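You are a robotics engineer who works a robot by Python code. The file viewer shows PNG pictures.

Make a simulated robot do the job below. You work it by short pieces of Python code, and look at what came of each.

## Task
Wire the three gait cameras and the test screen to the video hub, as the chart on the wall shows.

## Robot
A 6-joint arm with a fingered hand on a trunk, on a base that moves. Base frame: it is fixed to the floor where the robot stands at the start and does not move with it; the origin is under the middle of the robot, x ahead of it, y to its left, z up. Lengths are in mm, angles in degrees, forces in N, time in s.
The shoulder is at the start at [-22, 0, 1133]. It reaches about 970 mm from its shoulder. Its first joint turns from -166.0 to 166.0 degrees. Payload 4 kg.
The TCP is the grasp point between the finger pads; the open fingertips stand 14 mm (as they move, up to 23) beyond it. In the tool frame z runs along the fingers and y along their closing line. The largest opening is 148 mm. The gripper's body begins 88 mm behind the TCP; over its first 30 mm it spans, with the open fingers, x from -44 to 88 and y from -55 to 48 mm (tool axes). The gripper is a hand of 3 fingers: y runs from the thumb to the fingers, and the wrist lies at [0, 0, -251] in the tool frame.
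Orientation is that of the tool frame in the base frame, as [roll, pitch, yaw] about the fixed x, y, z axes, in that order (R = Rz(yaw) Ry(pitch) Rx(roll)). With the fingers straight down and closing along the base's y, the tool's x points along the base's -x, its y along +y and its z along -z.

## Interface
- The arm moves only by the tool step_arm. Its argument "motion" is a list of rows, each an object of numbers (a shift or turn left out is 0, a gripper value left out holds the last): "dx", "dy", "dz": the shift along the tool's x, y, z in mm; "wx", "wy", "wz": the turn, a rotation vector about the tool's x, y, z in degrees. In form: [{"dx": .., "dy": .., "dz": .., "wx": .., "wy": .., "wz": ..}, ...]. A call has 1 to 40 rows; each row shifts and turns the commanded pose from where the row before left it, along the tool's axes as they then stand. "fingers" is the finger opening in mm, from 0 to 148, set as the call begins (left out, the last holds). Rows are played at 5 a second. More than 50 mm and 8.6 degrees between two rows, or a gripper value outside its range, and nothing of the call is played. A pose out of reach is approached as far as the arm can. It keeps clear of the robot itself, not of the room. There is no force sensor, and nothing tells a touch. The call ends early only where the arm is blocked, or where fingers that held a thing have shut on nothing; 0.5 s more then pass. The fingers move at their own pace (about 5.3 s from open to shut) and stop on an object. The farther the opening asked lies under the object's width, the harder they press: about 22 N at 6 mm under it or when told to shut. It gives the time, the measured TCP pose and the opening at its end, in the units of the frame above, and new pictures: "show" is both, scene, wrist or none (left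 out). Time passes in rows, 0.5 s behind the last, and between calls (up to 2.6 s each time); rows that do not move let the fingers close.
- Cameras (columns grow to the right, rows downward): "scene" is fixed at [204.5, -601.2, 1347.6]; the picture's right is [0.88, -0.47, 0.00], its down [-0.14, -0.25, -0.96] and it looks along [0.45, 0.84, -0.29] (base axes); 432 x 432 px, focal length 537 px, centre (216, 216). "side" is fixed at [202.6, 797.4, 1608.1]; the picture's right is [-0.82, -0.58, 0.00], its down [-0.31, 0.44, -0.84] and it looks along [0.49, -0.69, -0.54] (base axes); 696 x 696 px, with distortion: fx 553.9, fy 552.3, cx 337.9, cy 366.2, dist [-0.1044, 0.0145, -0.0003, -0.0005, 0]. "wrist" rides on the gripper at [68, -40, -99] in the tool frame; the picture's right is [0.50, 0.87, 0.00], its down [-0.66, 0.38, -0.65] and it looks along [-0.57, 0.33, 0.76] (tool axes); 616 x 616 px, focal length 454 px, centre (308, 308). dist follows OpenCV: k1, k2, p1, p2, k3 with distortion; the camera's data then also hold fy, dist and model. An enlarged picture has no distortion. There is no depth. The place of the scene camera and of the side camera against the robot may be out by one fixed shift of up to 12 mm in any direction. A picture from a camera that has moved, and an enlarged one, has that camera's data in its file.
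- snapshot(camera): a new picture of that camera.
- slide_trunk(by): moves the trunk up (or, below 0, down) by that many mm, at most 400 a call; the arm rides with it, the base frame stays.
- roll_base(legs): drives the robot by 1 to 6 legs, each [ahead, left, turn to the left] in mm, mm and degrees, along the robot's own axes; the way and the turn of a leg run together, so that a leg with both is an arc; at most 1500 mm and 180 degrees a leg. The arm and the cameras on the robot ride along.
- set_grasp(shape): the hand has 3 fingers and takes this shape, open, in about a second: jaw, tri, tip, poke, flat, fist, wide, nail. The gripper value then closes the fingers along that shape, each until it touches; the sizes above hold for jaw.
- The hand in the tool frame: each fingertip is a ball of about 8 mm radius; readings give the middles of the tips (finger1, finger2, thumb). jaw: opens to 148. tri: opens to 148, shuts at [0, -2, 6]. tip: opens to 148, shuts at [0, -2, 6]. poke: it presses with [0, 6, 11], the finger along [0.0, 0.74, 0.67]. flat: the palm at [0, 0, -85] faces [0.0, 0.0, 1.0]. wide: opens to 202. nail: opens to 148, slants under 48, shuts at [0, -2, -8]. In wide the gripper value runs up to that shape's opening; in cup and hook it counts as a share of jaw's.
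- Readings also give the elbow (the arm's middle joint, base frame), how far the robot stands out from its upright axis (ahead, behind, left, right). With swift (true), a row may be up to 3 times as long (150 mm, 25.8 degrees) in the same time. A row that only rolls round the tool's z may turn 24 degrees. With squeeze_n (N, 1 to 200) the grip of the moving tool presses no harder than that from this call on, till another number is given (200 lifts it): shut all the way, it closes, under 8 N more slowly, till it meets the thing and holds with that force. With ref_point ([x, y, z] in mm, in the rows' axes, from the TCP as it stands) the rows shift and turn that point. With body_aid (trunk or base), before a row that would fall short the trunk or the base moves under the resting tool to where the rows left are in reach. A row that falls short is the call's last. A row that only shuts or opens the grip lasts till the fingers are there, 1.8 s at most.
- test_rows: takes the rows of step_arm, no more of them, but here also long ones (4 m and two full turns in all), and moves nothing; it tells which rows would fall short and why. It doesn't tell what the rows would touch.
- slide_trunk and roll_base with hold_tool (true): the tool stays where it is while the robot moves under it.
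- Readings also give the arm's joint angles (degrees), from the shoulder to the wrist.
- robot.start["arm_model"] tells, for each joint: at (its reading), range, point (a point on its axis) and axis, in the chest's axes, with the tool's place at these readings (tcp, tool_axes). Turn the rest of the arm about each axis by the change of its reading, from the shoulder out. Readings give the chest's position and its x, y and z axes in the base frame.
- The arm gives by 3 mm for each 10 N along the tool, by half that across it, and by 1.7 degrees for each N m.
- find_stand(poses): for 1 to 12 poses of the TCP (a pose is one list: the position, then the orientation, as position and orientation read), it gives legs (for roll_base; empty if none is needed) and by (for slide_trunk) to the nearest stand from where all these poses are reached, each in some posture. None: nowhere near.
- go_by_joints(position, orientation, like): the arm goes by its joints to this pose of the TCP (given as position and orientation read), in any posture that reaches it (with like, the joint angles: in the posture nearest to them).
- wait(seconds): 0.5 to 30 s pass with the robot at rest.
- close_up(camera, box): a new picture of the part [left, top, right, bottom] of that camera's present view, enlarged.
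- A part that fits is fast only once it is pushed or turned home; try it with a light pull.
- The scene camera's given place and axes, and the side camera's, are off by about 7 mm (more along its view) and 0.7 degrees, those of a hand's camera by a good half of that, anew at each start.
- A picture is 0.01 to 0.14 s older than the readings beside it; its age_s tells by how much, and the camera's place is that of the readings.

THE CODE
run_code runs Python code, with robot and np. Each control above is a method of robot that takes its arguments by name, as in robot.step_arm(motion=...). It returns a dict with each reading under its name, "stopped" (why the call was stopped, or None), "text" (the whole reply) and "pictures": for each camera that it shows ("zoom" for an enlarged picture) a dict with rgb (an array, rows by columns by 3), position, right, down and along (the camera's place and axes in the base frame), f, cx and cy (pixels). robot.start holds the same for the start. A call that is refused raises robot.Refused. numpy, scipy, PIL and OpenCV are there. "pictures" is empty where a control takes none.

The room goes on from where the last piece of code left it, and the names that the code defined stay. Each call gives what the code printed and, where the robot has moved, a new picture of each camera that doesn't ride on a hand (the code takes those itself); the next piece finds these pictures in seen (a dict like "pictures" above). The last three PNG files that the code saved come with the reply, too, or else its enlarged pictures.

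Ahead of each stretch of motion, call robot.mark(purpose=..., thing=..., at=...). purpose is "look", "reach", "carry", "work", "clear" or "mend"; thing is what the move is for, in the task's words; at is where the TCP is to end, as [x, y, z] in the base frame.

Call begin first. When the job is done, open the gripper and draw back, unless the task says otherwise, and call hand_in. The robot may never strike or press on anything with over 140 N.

Request:
begin()

```text
The code runs in /workdir/runs/start0.
clock: 0.0
position: [325.3, -116.3, 1278.4]
orientation: [180.0, 0.1, 180.0]
finger_gap: 147.9
shape: jaw
fingertips: [[70.9, 41.1, 5.9], [-70.5, 41.0, 6.1], [0.5, -82.1, 6.5]]
joint angles: [21.4, -9.6, 0.0, 95.8, 2.6, 87.1, -111.4]
elbow: [2.8, 9.0, 1507.8]
trunk travel left (down, up): [-282.0, 35.0]
robot x, y, heading: [-3.0, 1.3, 0.2]
stands out: [408.0, 273.0, 338.0, 260.0]
chest position: [-50.9, -0.8, 1136.7]
chest axes: [[0.9922, 0.0, -0.1244], [0.0, 1.0, 0.0], [0.1244, 0.0, 0.9922]]
at 0 s; pictures: scene, side
```

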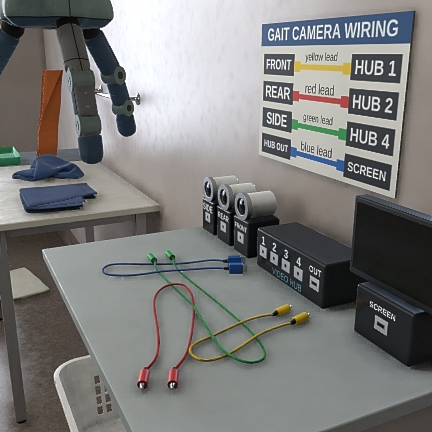

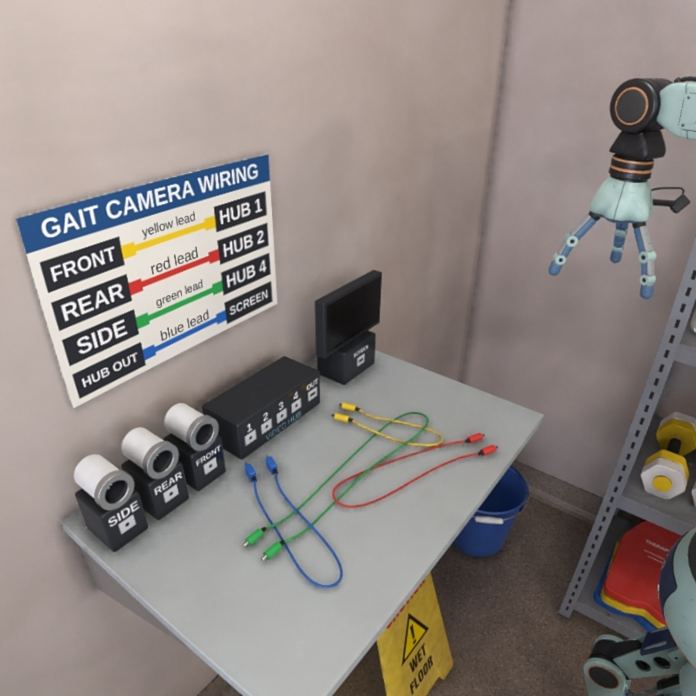

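```python
from PIL import Image
import cv2, json
print({k:v for k,v in robot.start.items() if k not in('pictures',)})
for k,p in robot.start['pictures'].items():
    print(k,{a:b for a,b in p.items() if a!='rgb'})
def save(p,name):
    Image.fromarray(np.asarray(p['rgb']).astype(np.uint8)).save(name)
def zoom(cam,box,name):
    r=robot.close_up(camera=cam,box=box)
    p=r['pictures']['zoom']; save(p,name); return p
z1=zoom('scene',[180,160,440,380][:2]+[432,412],'z1.png')
z2=zoom('side',[60,320,400,660],'z2.png')
w=robot.snapshot(camera='wrist'); save(w['pictures']['wrist'],'w.png')
print({a:b for a,b in z1.items() if a!='rgb'}, z1['rgb'].shape)
print(w['text'])
```

```text
{'stopped': None, 'text': 'clock: 0.0\nposition: [325.3, -116.3, 1278.4]\norientation: [180.0, 0.1, 180.0]\nfinger_gap: 147.9\nshape: jaw\nfingertips: [[70.9, 41.1, 5.9], [-70.5, 41.0, 6.1], [0.5, -82.1, 6.5]]\njoint angles: [21.4, -9.6, 0.0, 95.8, 2.6, 87.1, -111.4]\nelbow: [2.8, 9.0, 1507.8]\ntrunk travel left (down, up): [-282.0, 35.0]\nrobot x, y, heading: [-3.0, 1.3, 0.2]\nstands out: [408.0, 273.0, 338.0, 260.0]\nchest position: [-50.9, -0.8, 1136.7]\nchest axes: [[0.9922, 0.0, -0.1244], [0.0, 1.0, 0.0], [0.1244, 0.0, 0.9922]]', 'clock': 0.0, 'position': [325.3, -116.3, 1278.4], 'orientation': [180.0, 0.1, 180.0], 'finger_gap': 147.9, 'shape': 'jaw', 'fingertips': [[70.9, 41.1, 5.9], [-70.5, 41.0, 6.1], [0.5, -82.1, 6.5]], 'joint angles': [21.4, -9.6, 0.0, 95.8, 2.6, 87.1, -111.4], 'elbow': [2.8, 9.0, 1507.8], 'trunk travel left (down, up)': [-282.0, 35.0], 'robot x, y, heading': [-3.0, 1.3, 0.2], 'stands out': [408.0, 273.0, 338.0, 260.0], 'chest position': [-50.9, -0.8, 1136.7], 'chest axes': [[0.9922, 0.0, -0.1244], [0.0, 1.0, 0.0], [0.1244, 0.0, 0.9922]], 'arm_model': {'at': [21.43, -9.58,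 0.0, 95.77, 2.62, 87.14, -111.41], 'range': [[-164.0, 164.0], [-84.0, 118.0], [0.0, 0.0], [2.0, 147.0], [-164.0, 164.0], [-115.0, 115.0], [-172.0, 172.0]], 'point': [[30.0, 0.0, -167.5], [30.0, 0.0, 0.0], [12.6, 6.8, 110.8], [6.9, 9.1, 375.5], [107.3, -30.3, 420.8], [325.5, -116.0, 436.4], [334.3, -116.0, 366.9]], 'axis': [[0.0, 0.0, -1.0], [0.3654, 0.9309, 0.0], [0.0, 0.0, 0.0], [0.3654, 0.9309, 0.0], [0.9288, -0.3646, 0.0664], [0.3622, 0.931, 0.0455], [0.1248, 0.0, -0.9922]], 'slides': [False, False, False, False, False, False, False], 'tcp': [356.8, -116.0, 187.7], 'tool_axes': [[-0.9922, 0.0, -0.1248], [0.0, 1.0, 0.0], [0.1248, 0.0, -0.9922]]}}
scene {'position': array([ 204.5, -601.2, 1347.6]), 'right': array([ 0.8806, -0.4739,  0.    ]), 'down': array([-0.1355, -0.2519, -0.9582]), 'along': array([ 0.4541,  0.8438, -0.286 ]), 'f': 537.3, 'cx': 216.0, 'cy': 216.0, 'age_s': 0.045}
wrist {'position': array([ 257.6, -155.2, 1377.5]), 'right': array([-0.4997,  0.8662, -0.0012]), 'down': array([0.655 , 0.3787, 0.6539]), 'along': array([ 0.5668,  0.3259, -0.7566]), 'f': 454.5, 'cx': 308.0, 'cy': 308.0, 'age_s': 0.043}
side {'position': array([ 202.6,  797.4, 1608.1]), 'right': array([-0.8155, -0.5787,  0.    ]), 'down': array([-0.313 ,  0.4411, -0.8411]), 'along': array([ 0.4867, -0.686 , -0.5409]), 'f': 553.9, 'cx': 337.9, 'cy': 366.2, 'fy': 552.3, 'dist': array([-0.1044,  0.0145, -0.0003, -0.0005,  0.    ]), 'model': 'radial', 'age_s': 0.026}
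{'position': array([ 204.5, -601.2, 1347.6]), 'right': array([ 0.8806, -0.4739,  0.    ]), 'down': array([-0.1355, -0.2519, -0.9582]), 'along': array([ 0.4541,  0.8438, -0.286 ]), 'f': 921.1, 'cx': 61.7, 'cy': 96.0, 'age_s': 0.045} (432, 432, 3)
taken
at 0 s; pictures: z1.png, z2.png, w.png
```

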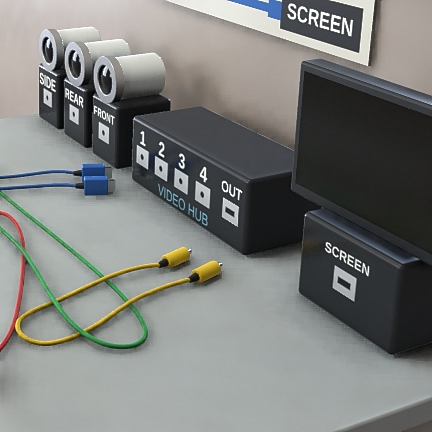

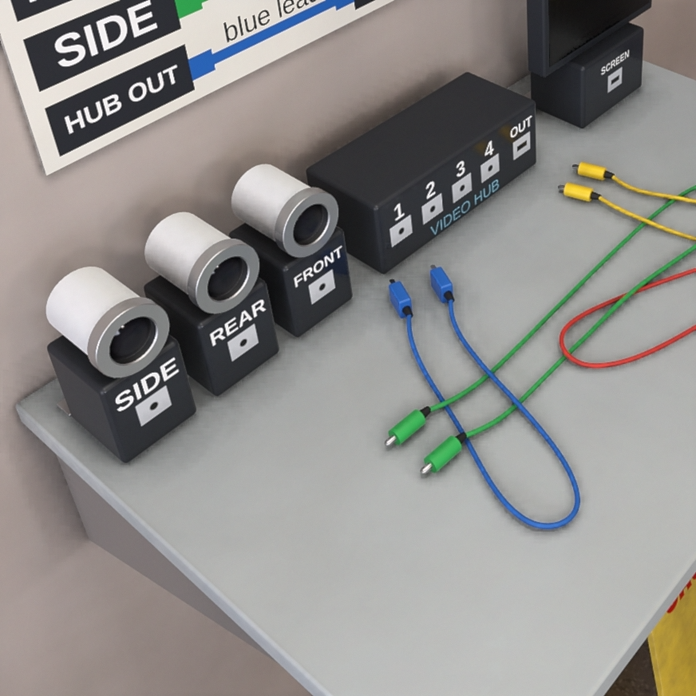

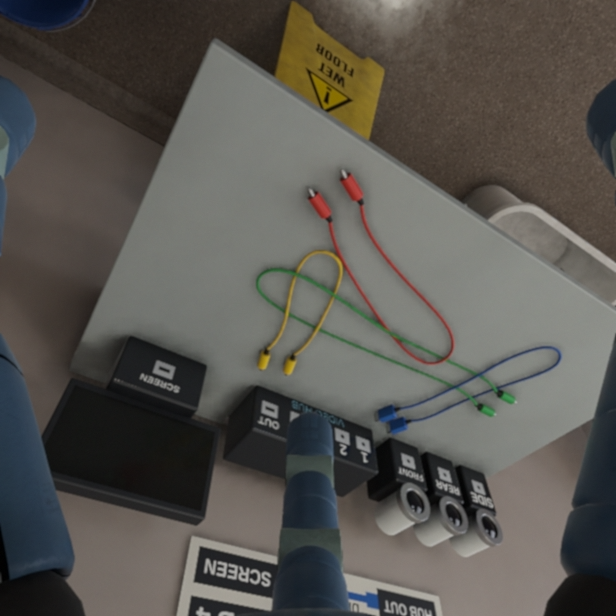

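```python
W0=w['pictures']['wrist']; SC=robot.start['pictures']['scene']; SD=robot.start['pictures']['side']
a=zoom('side',[230,440,346,556],'z1.png')
b=zoom('side',[320,380,436,496],'z2.png')
c=zoom('side',[400,380,516,496],'z3.png')
ZS={'a':a,'b':b,'c':c}
```

```text
at 0 s; pictures: z1.png, z2.png, z3.png
```

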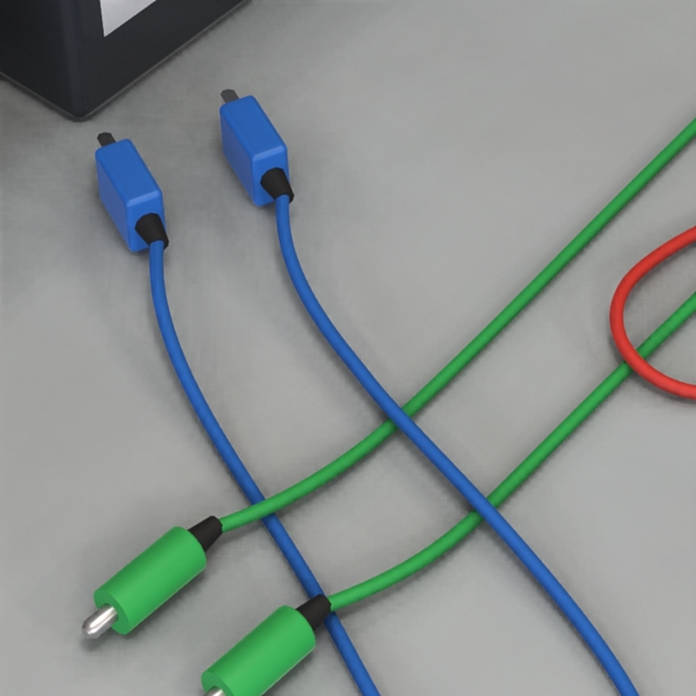

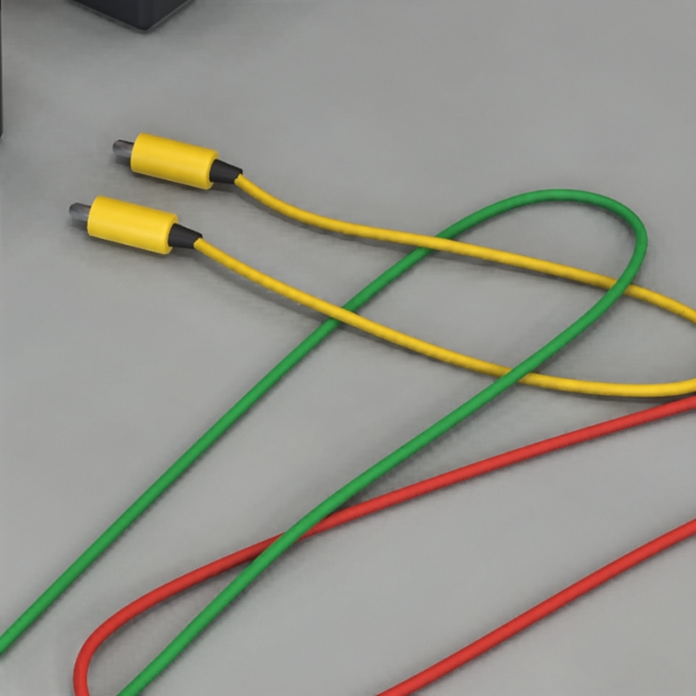

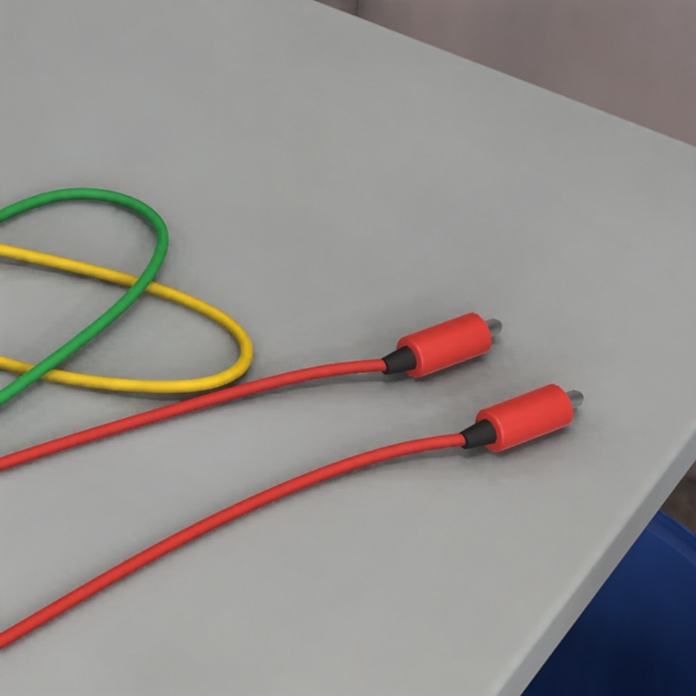

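```python
a=zoom('wrist',[360,340,530,510],'z1.png')
b=zoom('wrist',[230,230,400,400],'z2.png')
c=zoom('wrist',[280,150,390,260],'z3.png')
ZW={'a':a,'b':b,'c':c}
```

```text
at 0 s; pictures: z1.png, z2.png, z3.png
```

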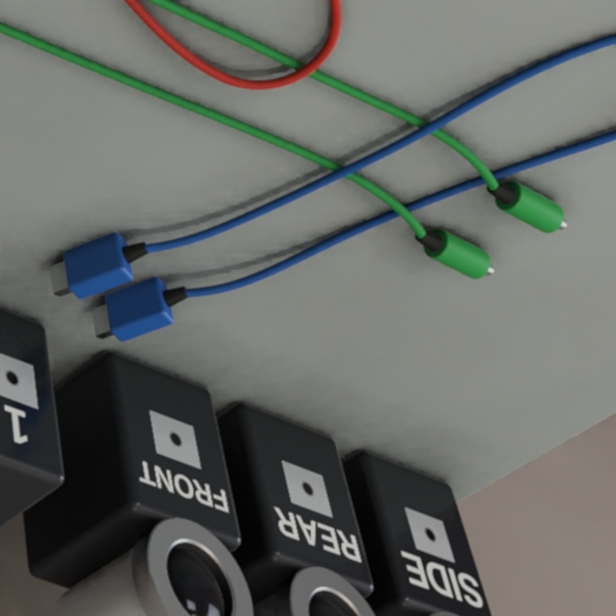

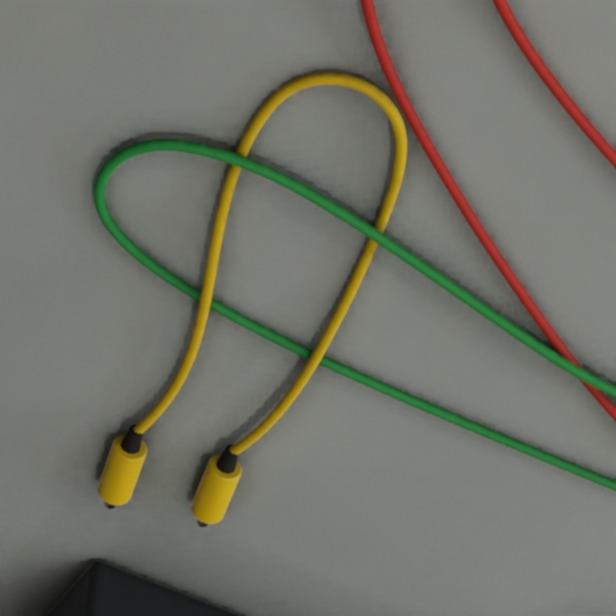

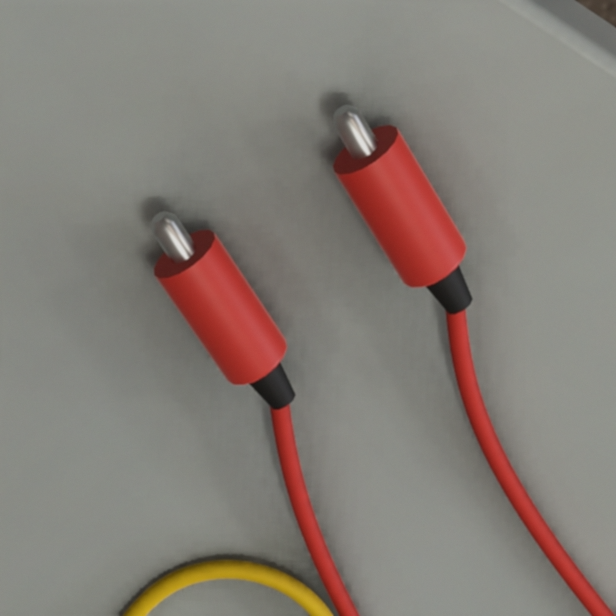

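```python
ZS['cams']=zoom('side',[105,435,221,551],'z1.png')
ZS['hub']=zoom('side',[225,355,341,471],'z2.png')
ZS['scr']=zoom('side',[290,305,406,421],'z3.png')
```

```text
at 0 s; pictures: z1.png, z2.png, z3.png
```

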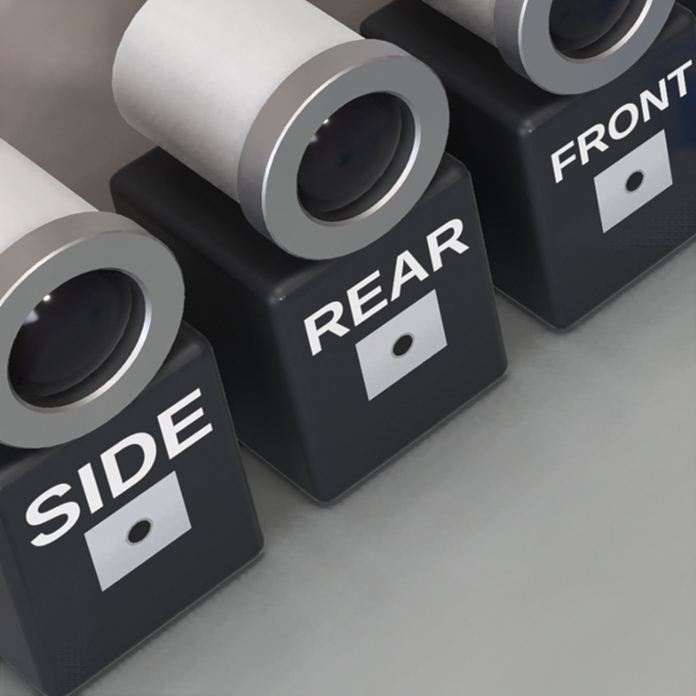

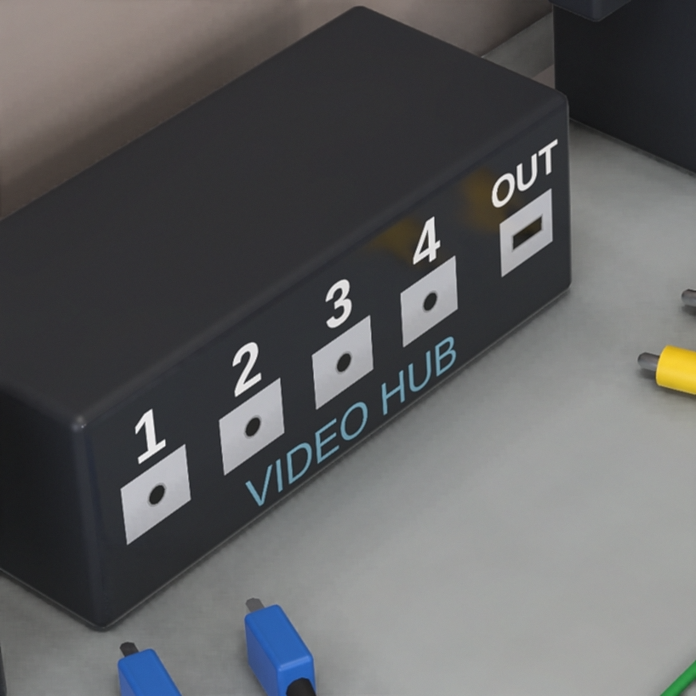

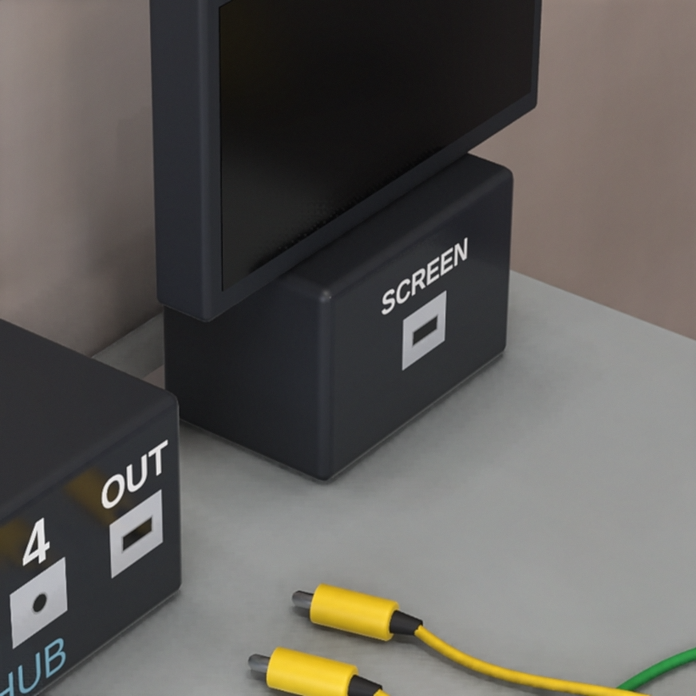

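```python
ZC={}
ZC['cams']=zoom('scene',[190,200,268,278],'z1.png')
ZC['hub']=zoom('scene',[252,230,330,308],'z2.png')
ZC['scr']=zoom('scene',[345,290,423,368],'z3.png')
```

```text
at 0 s; pictures: z1.png, z2.png, z3.png
```

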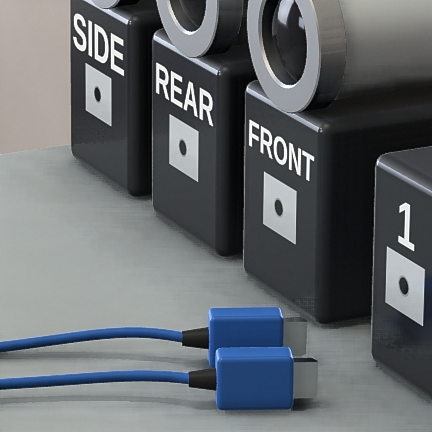

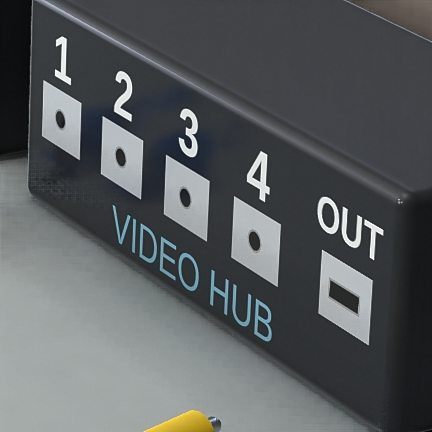

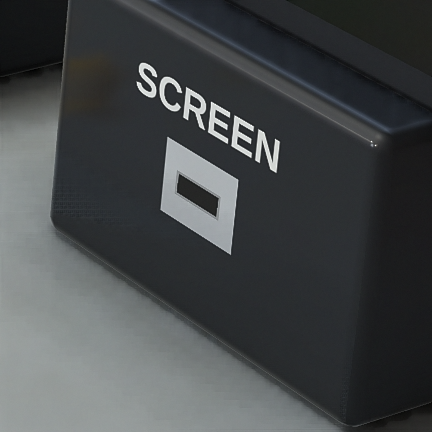

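```python
ZW['cams']=zoom('wrist',[390,420,500,530],'z1.png')
ZW['hub']=zoom('wrist',[250,370,380,500],'z2.png')
ZW['scr']=zoom('wrist',[105,320,215,430],'z3.png')
```

```text
at 0 s; pictures: z1.png, z2.png, z3.png
```

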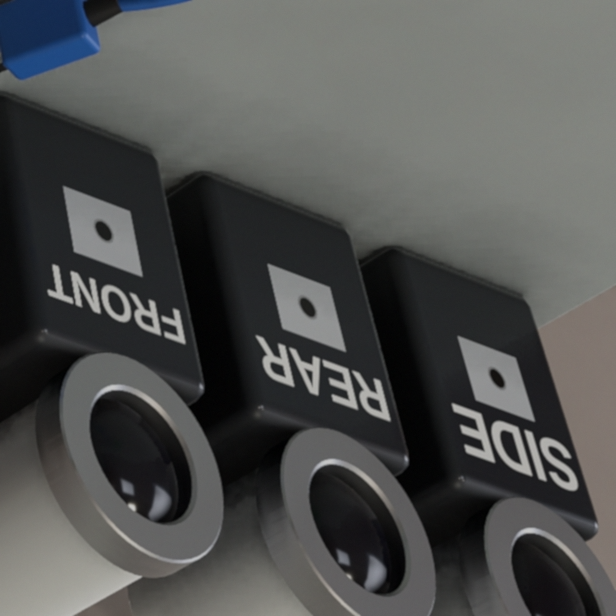

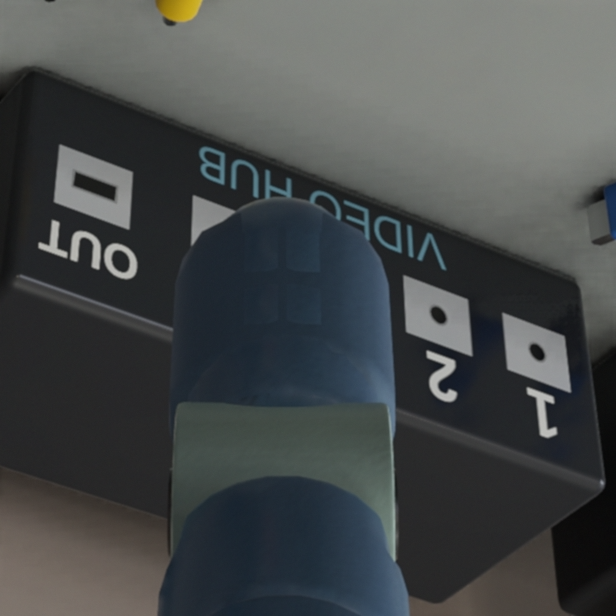

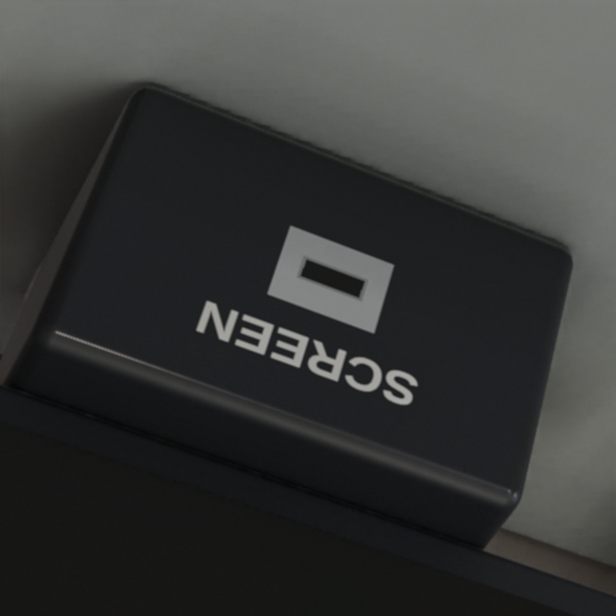

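```python
from scipy.spatial.transform import Rotation as Rot
from scipy.optimize import least_squares
from scipy import ndimage as ndi
np.set_printoptions(precision=2,suppress=True,linewidth=160)
def camR(p): 
    M=np.array([p['right'],p['down'],p['along']],float).T
    u,s,vt=np.linalg.svd(M); return u@vt
def ray0(p,uv):
    d=camR(p)@np.array([(uv[0]-p['cx'])/p['f'],(uv[1]-p['cy'])/p.get('fy',p['f']),1]); return np.array(p['position'],float),d/np.linalg.norm(d)
def tri(rays):
    A=np.zeros((3,3));b=np.zeros(3)
    for o,d in rays:
        M=np.eye(3)-np.outer(d,d);A+=M;b+=M@o
    X=np.linalg.solve(A,b)
    return X,[round(float(np.linalg.norm(np.cross(X-o,d))),1) for o,d in rays]
def hole(p,uv,r=22):
    g=np.asarray(p['rgb']).astype(float).mean(2)
    u,v=int(round(uv[0])),int(round(uv[1]))
    x0,y0=max(u-r,0),max(v-r,0)
    s=g[y0:v+r+1,x0:u+r+1]
    lo=g[v-1:v+2,u-1:u+2].mean(); hi=np.percentile(s,85)
    m=s<(lo+hi)/2
    l,n=ndi.label(m); k=l[v-y0,u-x0]
    ys,xs=np.nonzero(l==k)
    return np.array([xs.mean()+x0+.5,ys.mean()+y0+.5])
for k in ('cams','hub','scr'): print({a:b for a,b in ZS[k].items() if a!='rgb'})
print({a:b for a,b in ZW['cams'].items() if a!='rgb'})
obs=[]
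def add(name,cam,p,uv,r=22,ref=True):
    q=hole(p,uv,r) if ref else np.array(uv,float)
    if np.linalg.norm(q-uv)>3: print('far',name,cam,q,uv)
    obs.append((name,cam,p,q))
for n,uv in dict(SIDE=(139,531),REAR=(402,345),FRONT=(634,180)).items(): add(n,'side',ZS['cams'],uv)
for n,uv in dict(H1=(157,494),H2=(253,426),H3=(343,362),H4=(430,301),OUT=(527,233)).items(): add(n,'side',ZS['hub'],uv)
add('SCR','side',ZS['scr'],(425,331))
for n,uv in dict(SIDE=(97,93),REAR=(183,147),FRONT=(279,208)).items(): add(n,'scene',ZC['cams'],uv,12)
for n,uv in dict(H1=(60,119),H2=(121,157),H3=(185,198),H4=(254,241),OUT=(344,297)).items(): add(n,'scene',ZC['hub'],uv,20 if n=='OUT' else 14)
add('SCR','scene',ZC['scr'],(197,195),30)
for n,uv in dict(SIDE=(497,377),REAR=(307,307),FRONT=(104,231)).items(): add(n,'wrist',ZW['cams'],uv)
for n,uv in dict(H1=(537,352),H2=(438,315),OUT=(95,186)).items(): add(n,'wrist',ZW['hub'],uv,28 if n=='OUT' else 20)
add('SCR','wrist',ZW['scr'],(332,278),42)
for n in ['SIDE','REAR','FRONT','H1','H2','H3','H4','OUT','SCR']:
    print(n,*tri([ray0(p,q) for nn,c,p,q in obs if nn==n]))
ZS['hand']=zoom('side',[530,170,696,336],'z1.png')
ZC['hand']=zoom('scene',[0,0,180,180],'z2.png')
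ZC['plugs']=zoom('scene',[125,240,325,440-8] if False else [125,232,325,432],'z3.png')
```

```text
{'position': array([ 202.6,  797.4, 1608.1]), 'right': array([-0.82, -0.58,  0.  ]), 'down': array([-0.31,  0.44, -0.84]), 'along': array([ 0.49, -0.69, -0.54]), 'f': 3146.8, 'cx': 1364.2, 'cy': -392.6, 'age_s': 0.026}
{'position': array([ 202.6,  797.4, 1608.1]), 'right': array([-0.82, -0.58,  0.  ]), 'down': array([-0.31,  0.44, -0.84]), 'along': array([ 0.49, -0.69, -0.54]), 'f': 3290.3, 'cx': 676.7, 'cy': 66.7, 'age_s': 0.026}
{'position': array([ 202.6,  797.4, 1608.1]), 'right': array([-0.82, -0.58,  0.  ]), 'down': array([-0.31,  0.44, -0.84]), 'along': array([ 0.49, -0.69, -0.54]), 'f': 3303.4, 'cx': 287.2, 'cy': 367.2, 'age_s': 0.026}
{'position': array([ 257.6, -155.2, 1377.5]), 'right': array([-0.5 ,  0.87, -0.  ]), 'down': array([0.66, 0.38, 0.65]), 'along': array([ 0.57,  0.33, -0.76]), 'f': 2545.5, 'cx': -459.2, 'cy': -627.2, 'age_s': 0.043}
SIDE [790.08 522.9  961.32] [2.9, 6.2, 6.8]
REAR [786.59 438.5  960.92] [3.2, 6.1, 6.7]
FRONT [783.14 353.97 960.43] [3.4, 5.8, 6.5]
H1 [779.15 257.49 960.01] [3.8, 5.6, 6.4]
H2 [777.39 215.64 959.8 ] [4.0, 5.5, 6.4]
H3 [773.29 178.8  961.21] [2.3, 2.3]
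H4 [771.71 137.03 960.73] [2.3, 2.3]
OUT [771.74  82.   959.25] [4.5, 5.1, 6.3]
SCR [764.65 -84.57 958.59] [5.1, 4.4, 6.2]
at 0 s; pictures: z1.png, z2.png, z3.png
```

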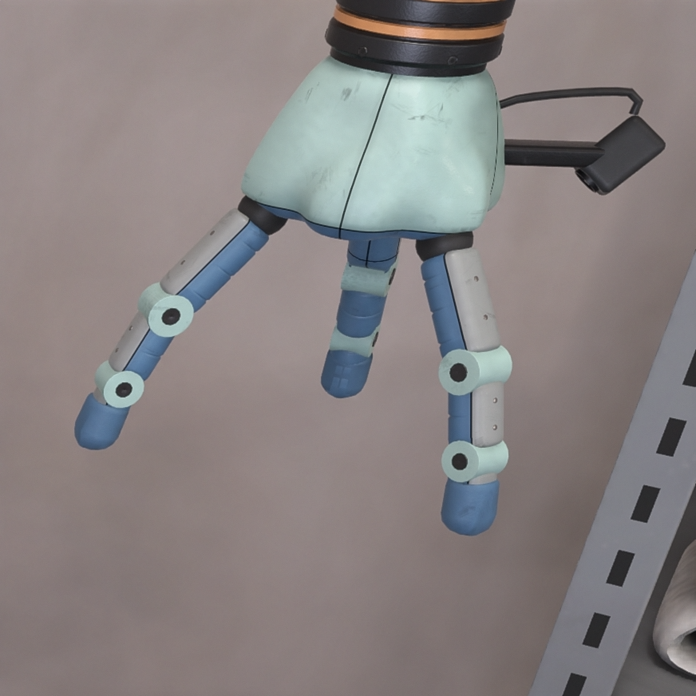

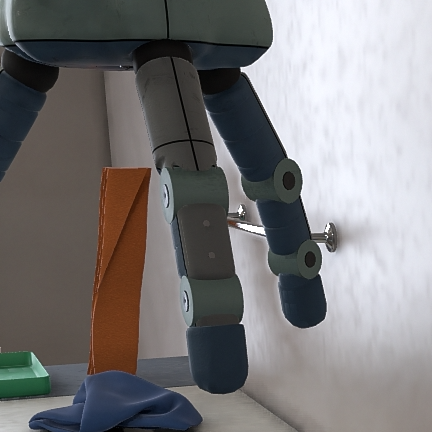

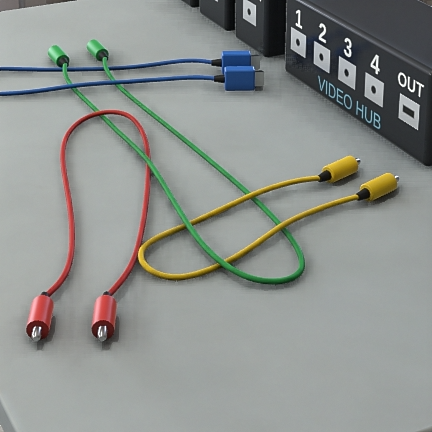

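```python
ZC['yel']=zoom('scene',[255,280,327,352],'z1.png')
ZC['red']=zoom('scene',[122,340,194,412],'z2.png')
ZW['yel']=zoom('wrist',[225,310,328,413],'z3.png')
```

```text
at 0 s; pictures: z1.png, z2.png, z3.png
```

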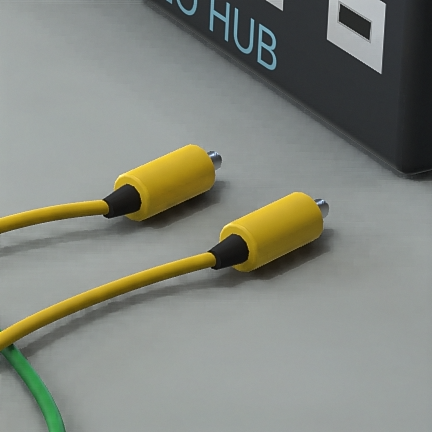

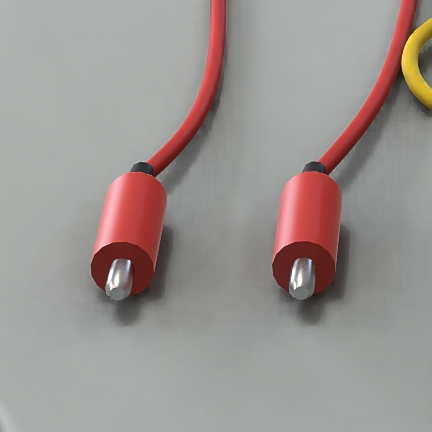

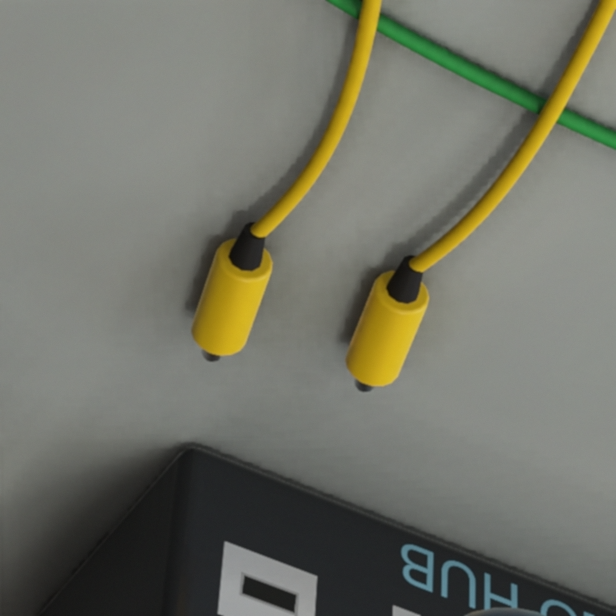

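```python
ZC['grn']=zoom('scene',[125,222,197,294],'z1.png')
ZW['grn']=zoom('wrist',[440,350,543,453],'z2.png')
ZW['blu']=zoom('wrist',[345,370,448,473],'z3.png')
ZS['grn']=zoom('side',[215,490,331,606],'z4.png')
im=Image.new('RGB',(432+696,696)); im.paste(Image.open('z1.png'),(0,0)); im.paste(Image.open('z4.png'),(432,0)); im.save('z5.png')
Image.open('z2.png').save('z6.png');Image.open('z3.png').save('z7.png')
```

```text
at 0 s; pictures: z5.png, z6.png, z7.png
```

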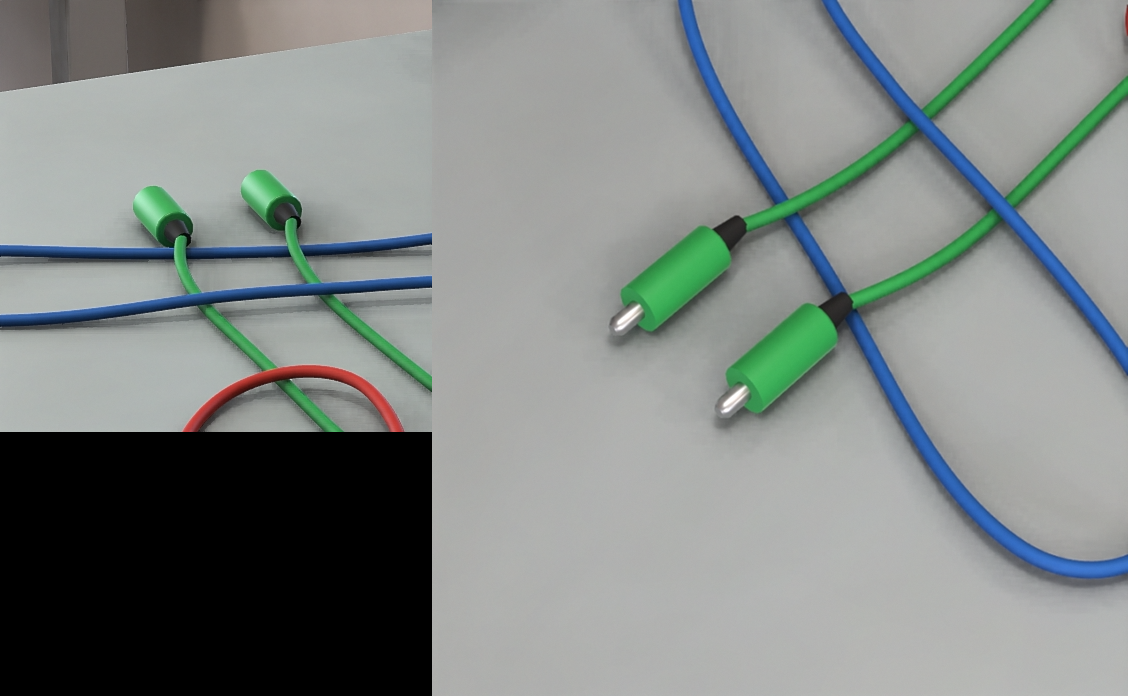

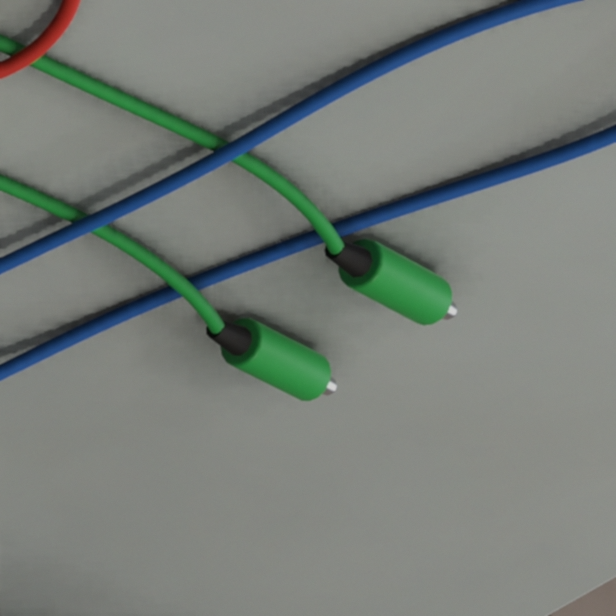

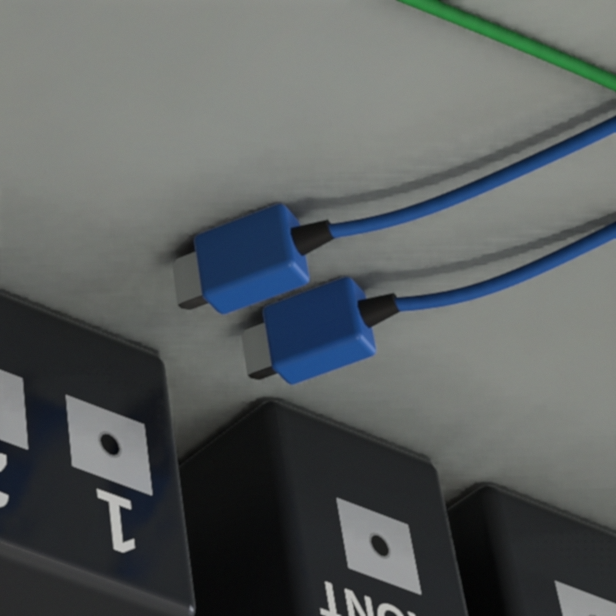

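```python
def A(n,cam,p,uv): obs.append((n,cam,p,np.array(uv,float)))
# tails (end of strain relief) and pin tips
A('Y1t','scene',ZC['yel'],(106,207));A('Y1p','scene',ZC['yel'],(220,158))
A('Y2t','scene',ZC['yel'],(214,258));A('Y2p','scene',ZC['yel'],(327,206))
A('Y1t','wrist',ZW['yel'],(413,263));A('Y1p','wrist',ZW['yel'],(363,387))
A('Y2t','wrist',ZW['yel'],(255,230));A('Y2p','wrist',ZW['yel'],(210,357))
A('Y1t','side',ZS['b'],(199,241));A('Y1p','side',ZS['b'],(70,210))
A('Y2t','side',ZS['b'],(240,176));A('Y2p','side',ZS['b'],(114,147))
A('R1t','scene',ZC['red'],(314,170));A('R1p','scene',ZC['red'],(300,292))
A('R2t','scene',ZC['red'],(143,170));A('R2p','scene',ZC['red'],(116,293))
A('R1t','wrist',ZW['c'],(283,403));A('R1p','wrist',ZW['c'],(162,217))
A('R2t','wrist',ZW['c'],(459,306));A('R2p','wrist',ZW['c'],(344,111))
A('R1t','side',ZS['c'],(384,366));A('R1p','side',ZS['c'],(501,325))
A('R2t','side',ZS['c'],(464,439));A('R2p','side',ZS['c'],(582,396))
A('G1t','scene',ZC['grn'],(292,220));A('G2t','scene',ZC['grn'],(183,239))
A('G1t','wrist',ZW['grn'],(215,331));A('G1p','wrist',ZW['grn'],(334,388))
A('G2t','wrist',ZW['grn'],(334,251));A('G2p','wrist',ZW['grn'],(455,312))
A('G1t','side',ZS['grn'],(742-432,223));A('G1p','side',ZS['grn'],(613-432,332))
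A('G2t','side',ZS['grn'],(849-432,301));A('G2p','side',ZS['grn'],(719-432,414))
A('B1t','wrist',ZW['blu'],(330,230));A('B2t','wrist',ZW['blu'],(397,304))
A('B1t','side',ZS['a'],(283,196));A('B2t','side',ZS['a'],(158,241))
A('B1t','scene',ZC['cams'],(189,379));A('B2t','scene',ZC['cams'],(183,338))
def Rrpy(o): return Rot.from_euler('xyz',o,degrees=True).as_matrix()
S0=robot.start
R0=Rrpy(S0['orientation']);P0=np.array(S0['position'])
tips0=[P0+R0@np.array(t) for t in S0['fingertips']]
def campose(cam,p,C):
    c=C[cam]; R=camR(p)
    return np.array(p['position'],float)+R@c[:3], R@Rot.from_rotvec(np.radians(c[3:6])).as_matrix()
def proj(cam,p,X,C):
    o,R=campose(cam,p,C); v=(np.asarray(X,float)-o)@R
    return np.stack([p['cx']+p['f']*v[...,0]/v[...,2],p['cy']+p.get('fy',p['f'])*v[...,1]/v[...,2]],-1)
C0={k:np.zeros(6) for k in('scene','side','wrist')}
for t in tips0: print(t,proj('side',ZS['hand'],t,C0),proj('scene',ZC['hand'],t,C0),proj('wrist',ZW['hub'],t,C0),proj('wrist',W0,t,C0))
print(ZS['hand']['f'],ZC['hand']['f'])
print(R0.T@(W0['position']-P0), R0.T@camR(W0))
def BA(obs,fixed=[],verbose=True):
    names=sorted({o[0] for o in obs})
    X0=[tri([ray0(p,q) for nn,c,p,q in obs if nn==n])[0] for n in names]
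    def un(x): return {'scene':x[:6],'side':x[6:12],'wrist':x[12:18]},dict(zip(names,x[18:].reshape(-1,3)))
    def res(x):
        C,X=un(x);r=[]
        for n,c,p,q in obs:
            s=2.5 if n[-1] in 'tp' else .8
            r+=list((proj(c,p,X[n],C)-q)/s)
        for Xf,c,p,q,s in fixed: r+=list((proj(c,p,Xf,C)-q)/s)
        for k,(sp,sr) in dict(scene=(7,.5),side=(7,.5),wrist=(2.5,.3)).items(): r+=list(C[k][:3]/sp)+list(C[k][3:]/sr)
        zs=[X[n][2] for n in ['SIDE','REAR','FRONT','H1','H2','H3','H4','OUT','SCR']]
        r+=list((np.array(zs)-np.mean(zs))/.3)
        zs=[X[n][2] for n in names if n[0] in 'YRG' and n[-1] in 'tp']
        r+=list((np.array(zs)-np.mean(zs))/.7)
        return np.array(r)
    s=least_squares(res,np.r_[np.zeros(18),np.ravel(X0)])
    C,X=un(s.x)
    if verbose:
        print('rms',np.sqrt(np.mean(s.fun**2)),C)
        for n in names: print(n,X[n])
    return C,X
C,X=BA(obs)
for n in ['Y1','Y2','R1','R2','G1','G2']:
    d=X[n+'p']-X[n+'t']; print(n,np.linalg.norm(d),np.degrees(np.arctan2(d[1],d[0])))
```

```text
[ 254.41  -75.2  1272.38] [462.1  490.59] [-24.11 340.92] [ 1748.28 -1134.69] [618.94 130.55]
[ 395.81  -75.3  1272.42] [ 95.16 409.56] [329.8  316.73] [278.03 316.21] [308.68 436.73]
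[ 324.81 -198.4  1271.9 ] [339.92 359.63] [255.22 378.28] [-1194.25 -1151.6 ] [ -2.   126.99]
2072.0 1289.5
[ 67.53 -38.9  -99.22] [[ 0.5  -0.66 -0.57]
 [ 0.87  0.38  0.33]
 [ 0.   -0.65  0.76]]
rms 0.24368005509445576 {'scene': array([ 6.67,  0.85,  1.91, -0.26,  0.12, -0.07]), 'side': array([ 0.99, -1.3 , -0.31,  0.38,  0.04, -0.02]), 'wrist': array([ 0.68, -0.37, -0.34, -0.1 , -0.01,  0.09])}
B1t [704.46 273.49 930.97]
B2t [721.81 309.64 931.31]
FRONT [786.52 348.74 960.19]
G1p [642.97 423.8  927.43]
G1t [639.54 376.75 927.81]
G2p [602.33 427.07 927.48]
G2t [598.91 379.8  927.52]
H1 [782.21 252.14 960.22]
H2 [780.33 210.26 960.21]
H3 [778.41 168.39 960.24]
H4 [776.51 126.53 960.23]
OUT [774.3   76.63 960.23]
R1p [448.74 -43.6  927.35]
R1t [471.19  -2.21 927.45]
R2p [413.54 -24.97 927.36]
R2t [435.92  16.19 927.54]
REAR [790.29 433.46 960.22]
SCR [766.79 -89.85 960.27]
SIDE [794.08 518.12 960.21]
Y1p [727.52  76.87 927.21]
Y1t [681.35  66.17 927.47]
Y2p [736.34  38.55 927.21]
Y2t [690.2   27.99 927.46]
Y1 47.40177439638534 13.045323845742677
Y2 47.32941819077767 12.887828992399285
R1 47.08998827973813 -118.4707337074041
R2 46.852641226996376 -118.54179254470151
G1 47.17349890671484 85.83306809497122
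G2 47.395511623542696 85.8582484036646
at 0 s; pictures: none, as the robot has not moved
```

```python
def frame(a,roll=0):
    a=np.asarray(a,float);a=a/np.linalg.norm(a);s=np.cross([0,0,1.],a);s/=np.linalg.norm(s);u=np.cross(a,s)
    return np.array([a,s,u]).T@Rot.from_euler('x',roll,degrees=True).as_matrix()
def cmask(p,col):
    h=cv2.cvtColor(np.asarray(p['rgb']).astype(np.uint8),cv2.COLOR_RGB2HSV).astype(int)
    H,S,V=h[...,0],h[...,1],h[...,2]
    if col=='Y': return (H>15)&(H<35)&(S>110)&(V>45)
    if col=='R': return ((H<8)|(H>170))&(S>100)&(V>45)
    if col=='G': return (H>50)&(H<80)&(S>85)&(V>35)
    if col=='B': return (H>103)&(H<120)&(S>140)&(V>35)
def cylpts(c,a,L,r,n=48):
    F=frame(a);t=np.linspace(0,2*np.pi,n,endpoint=False)
    ring=r*(np.outer(np.cos(t),F[:,1])+np.outer(np.sin(t),F[:,2]))
    return np.r_[c+F[:,0]*L/2+ring,c-F[:,0]*(L/2-1)+ring,c-F[:,0]*L/2+ring*(r-1)/r]
DIRS=np.array([[np.cos(t),np.sin(t)] for t in np.linspace(0,2*np.pi,72,endpoint=False)])
def blob(cam,p,col,c,op=9):
    m=cv2.morphologyEx(cmask(p,col).astype(np.uint8),cv2.MORPH_OPEN,np.ones((3,3),np.uint8))
    l,n=ndi.label(m);uv=proj(cam,p,c,C).astype(int);k=l[uv[1],uv[0]]
    ys,xs=np.nonzero(l==k);return np.c_[xs+.5,ys+.5]
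views={'Y':[('scene',ZC['yel']),('wrist',ZW['yel']),('side',ZS['b'])],'R':[('scene',ZC['red']),('wrist',ZW['c']),('side',ZS['c'])],'G':[('scene',ZC['grn']),('wrist',ZW['grn']),('side',ZS['grn'])]}
PL={}
for n in ['Y1','Y2','R1','R2','G1','G2']:
    c0=(X[n+'p']+X[n+'t'])/2;d=X[n+'p']-X[n+'t'];y0=np.arctan2(d[1],d[0])
    sup=[(blob(cam,p,n[0],c0)@DIRS.T).max(0)+.3 for cam,p in views[n[0]]]
    def res(x):
        P=cylpts(x[:3],[np.cos(x[3]),np.sin(x[3]),0],x[4],x[5])
        return np.concatenate([(proj(cam,p,P,C)@DIRS.T).max(0)-s for (cam,p),s in zip(views[n[0]],sup)])
    s=least_squares(res,np.r_[c0,y0,28,8],loss='soft_l1');x=s.x;a=np.array([np.cos(x[3]),np.sin(x[3]),0])
    PL[n]=(x[:3],np.degrees(x[3]))
    print(n,x[:3],np.degrees(x[3]).round(1),x[4:],np.sqrt(np.mean(s.fun**2)).round(2),'tip',((X[n+'p']-x[:3])@a).round(1),'tail',((X[n+'t']-x[:3])@a).round(1))
def circ(im,cam,p,Xc,r,col=(255,0,0)):
    o,R=campose(cam,p,C);d=Xc-o;F=frame(d);t=np.linspace(0,2*np.pi,60)
    q=proj(cam,p,Xc+r*(np.outer(np.cos(t),F[:,1])+np.outer(np.sin(t),F[:,2])),C)
    if np.abs(q).max()<1e4: cv2.polylines(im,[np.round((q-.5)*8).astype(np.int32)],True,col,1,cv2.LINE_AA,3)
for i,(cam,p) in enumerate([('side',ZS['hand']),('scene',ZC['hand']),('wrist',W0)]):
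    im=np.array(p['rgb']).astype(np.uint8).copy()
    for t in tips0: circ(im,cam,p,t,8)
    Image.fromarray(im).save(f'z{i+1}.png')
```

```text
Y1 [704.77  71.65 927.07] 13.8 [28.45  6.95] 0.75 tip 23.3 tail -24.1
Y2 [713.63  33.54 927.02] 13.9 [28.46  6.97] 0.76 tip 23.2 tail -24.1
R1 [460.05 -23.28 927.11] -117.9 [28.41  7.03] 54.49 tip 23.3 tail -23.8
R2 [424.83  -4.58 927.12] -117.9 [28.37  7.05] 52.75 tip 23.3 tail -23.5
G1 [641.58 400.32 927.09] 85.4 [28.42  6.86] 16.47 tip 23.5 tail -23.7
G2 [601.03 403.48 927.1 ] 85.3 [28.37  6.86] 13.47 tip 23.6 tail -23.8
at 0 s; pictures: z1.png, z2.png, z3.png
```

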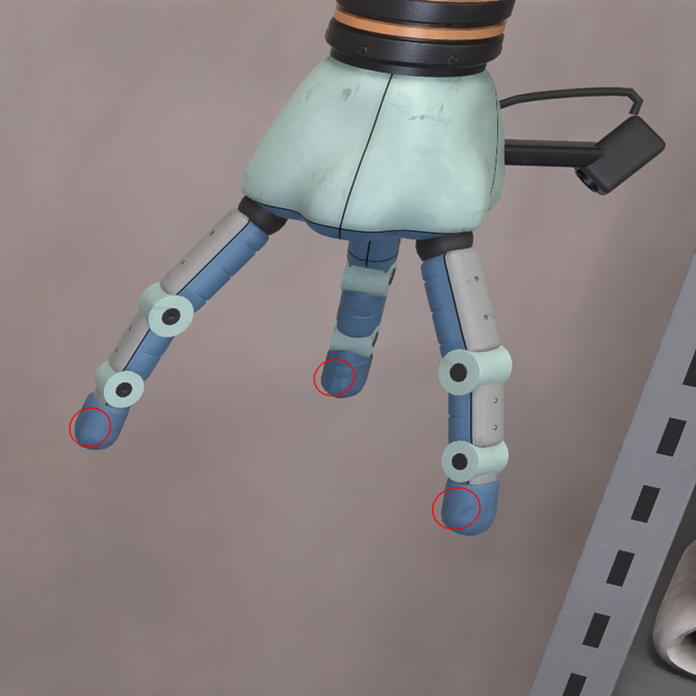

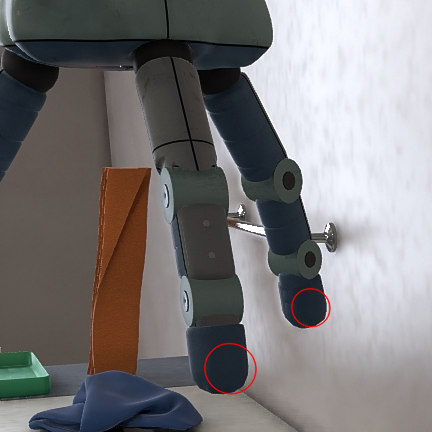

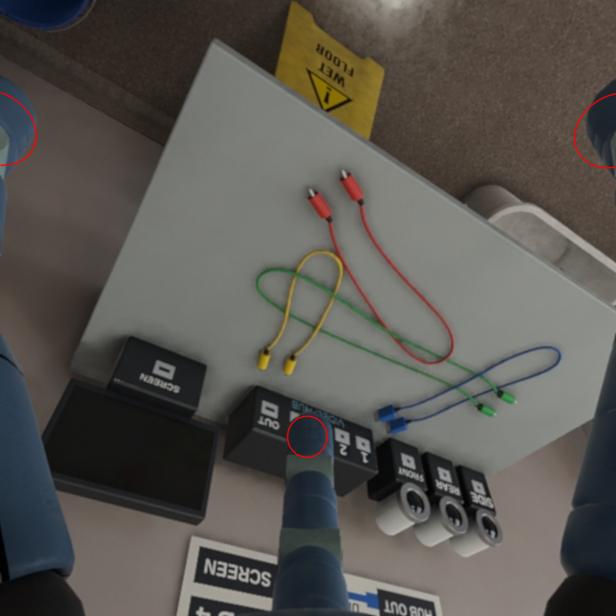

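```python
fixed=[(tips0[0],'side',ZS['hand'],np.array([469,513.]),2),(tips0[1],'side',ZS['hand'],np.array([98,430.]),2),(tips0[2],'side',ZS['hand'],np.array([343,379.]),2),
(tips0[2],'scene',ZC['hand'],np.array([220,369.]),2),(tips0[1],'scene',ZC['hand'],np.array([304,309.]),2)]
C,X=BA(obs,fixed)
for Xf,c,p,q,s in fixed: print(proj(c,p,Xf,C)-q)
print(proj('wrist',ZW['hub'],tips0[1],C))
def ray(cam,p,uv):
    o,R=campose(cam,p,C);d=R@np.array([(uv[0]-p['cx'])/p['f'],(uv[1]-p['cy'])/p.get('fy',p['f']),1]);return o,d/np.linalg.norm(d)
def onz(cam,p,uv,z):
    o,d=ray(cam,p,uv);return o+d*(z-o[2])/d[2]
def projd(cam,p,Xw):
    o,R=campose(cam,p,C);v=(Xw-o)@R;x=v[...,0]/v[...,2];y=v[...,1]/v[...,2]
    if 'dist' in p:
        k1,k2,p1,p2,k3=p['dist'];r2=x*x+y*y;k=1+k1*r2+k2*r2*r2
        x,y=x*k+2*p1*x*y+p2*(r2+2*x*x),y*k+p1*(r2+2*y*y)+2*p2*x*y
    return np.stack([p['cx']+p['f']*x,p['cy']+p.get('fy',p['f'])*y],-1)
def top(cam,p,name,z=923,xr=(340,900),yr=(-220,620),s=1.3):
    xs=np.arange(xr[1],xr[0],-1/s);ys=np.arange(yr[1],yr[0],-1/s)
    G=np.stack(list(np.meshgrid(xs,ys,indexing='ij'))+[np.full((len(xs),len(ys)),z)],-1)
    uv=(projd(cam,p,G)-.5).astype(np.float32)
    im=cv2.remap(np.asarray(p['rgb']).astype(np.uint8),uv[...,0],uv[...,1],cv2.INTER_CUBIC)
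    for x in range(-1000,1500,100):
        for y in range(-1000,1500,100):
            q=(int((yr[1]-y)*s),int((xr[1]-x)*s));cv2.drawMarker(im,q,(255,255,255),0,6)
            if s>1 or (x%200==0 and y%200==0): cv2.putText(im,f'{x},{y}',(q[0]+2,q[1]-3),0,.3,(255,255,255))
    Image.fromarray(im).save(name)
t=zoom('side',[130,280,560,710-14] if False else [130,266,560,696],'t.png')
top('side',t,'z1.png')
top('side',SD,'z2.png',z=0,xr=(-400,1000),yr=(-700,900),s=.5)
top('wrist',W0,'z3.png',z=0,xr=(-400,1000),yr=(-700,900),s=.5)
```

```text
rms 0.2853213977389463 {'scene': array([ 9.1 ,  0.29,  4.55, -0.24,  0.15, -0.1 ]), 'side': array([-0.81, -3.66,  3.66,  0.35,  0.03, -0.02]), 'wrist': array([-0.71,  1.27,  2.18, -0.17, -0.07,  0.07])}
B1t [707.37 272.32 931.95]
B2t [724.7  308.39 932.29]
FRONT [789.26 347.41 961.14]
G1p [646.09 422.21 928.35]
G1t [642.64 375.29 928.74]
G2p [605.55 425.45 928.38]
G2t [602.1  378.3  928.45]
H1 [784.94 251.07 961.16]
H2 [783.05 209.3  961.15]
H3 [781.13 167.53 961.17]
H4 [779.23 125.79 961.16]
OUT [777.02  76.02 961.16]
R1p [452.11 -43.92 928.28]
R1t [474.52  -2.65 928.38]
R2p [417.   -25.35 928.29]
R2t [439.34  15.68 928.48]
REAR [793.05 431.91 961.16]
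SCR [769.51 -90.04 961.18]
SIDE [796.87 516.37 961.14]
Y1p [730.37  76.26 928.17]
Y1t [684.27  65.58 928.43]
Y2p [739.16  38.03 928.17]
Y2t [693.11  27.5  928.42]
[-1.76 -0.96]
[0.49 0.04]
[0.41 0.77]
[0.28 0.63]
[-0.52 -0.75]
[289.7 301.4]
at 0 s; pictures: z1.png, z2.png, z3.png
```

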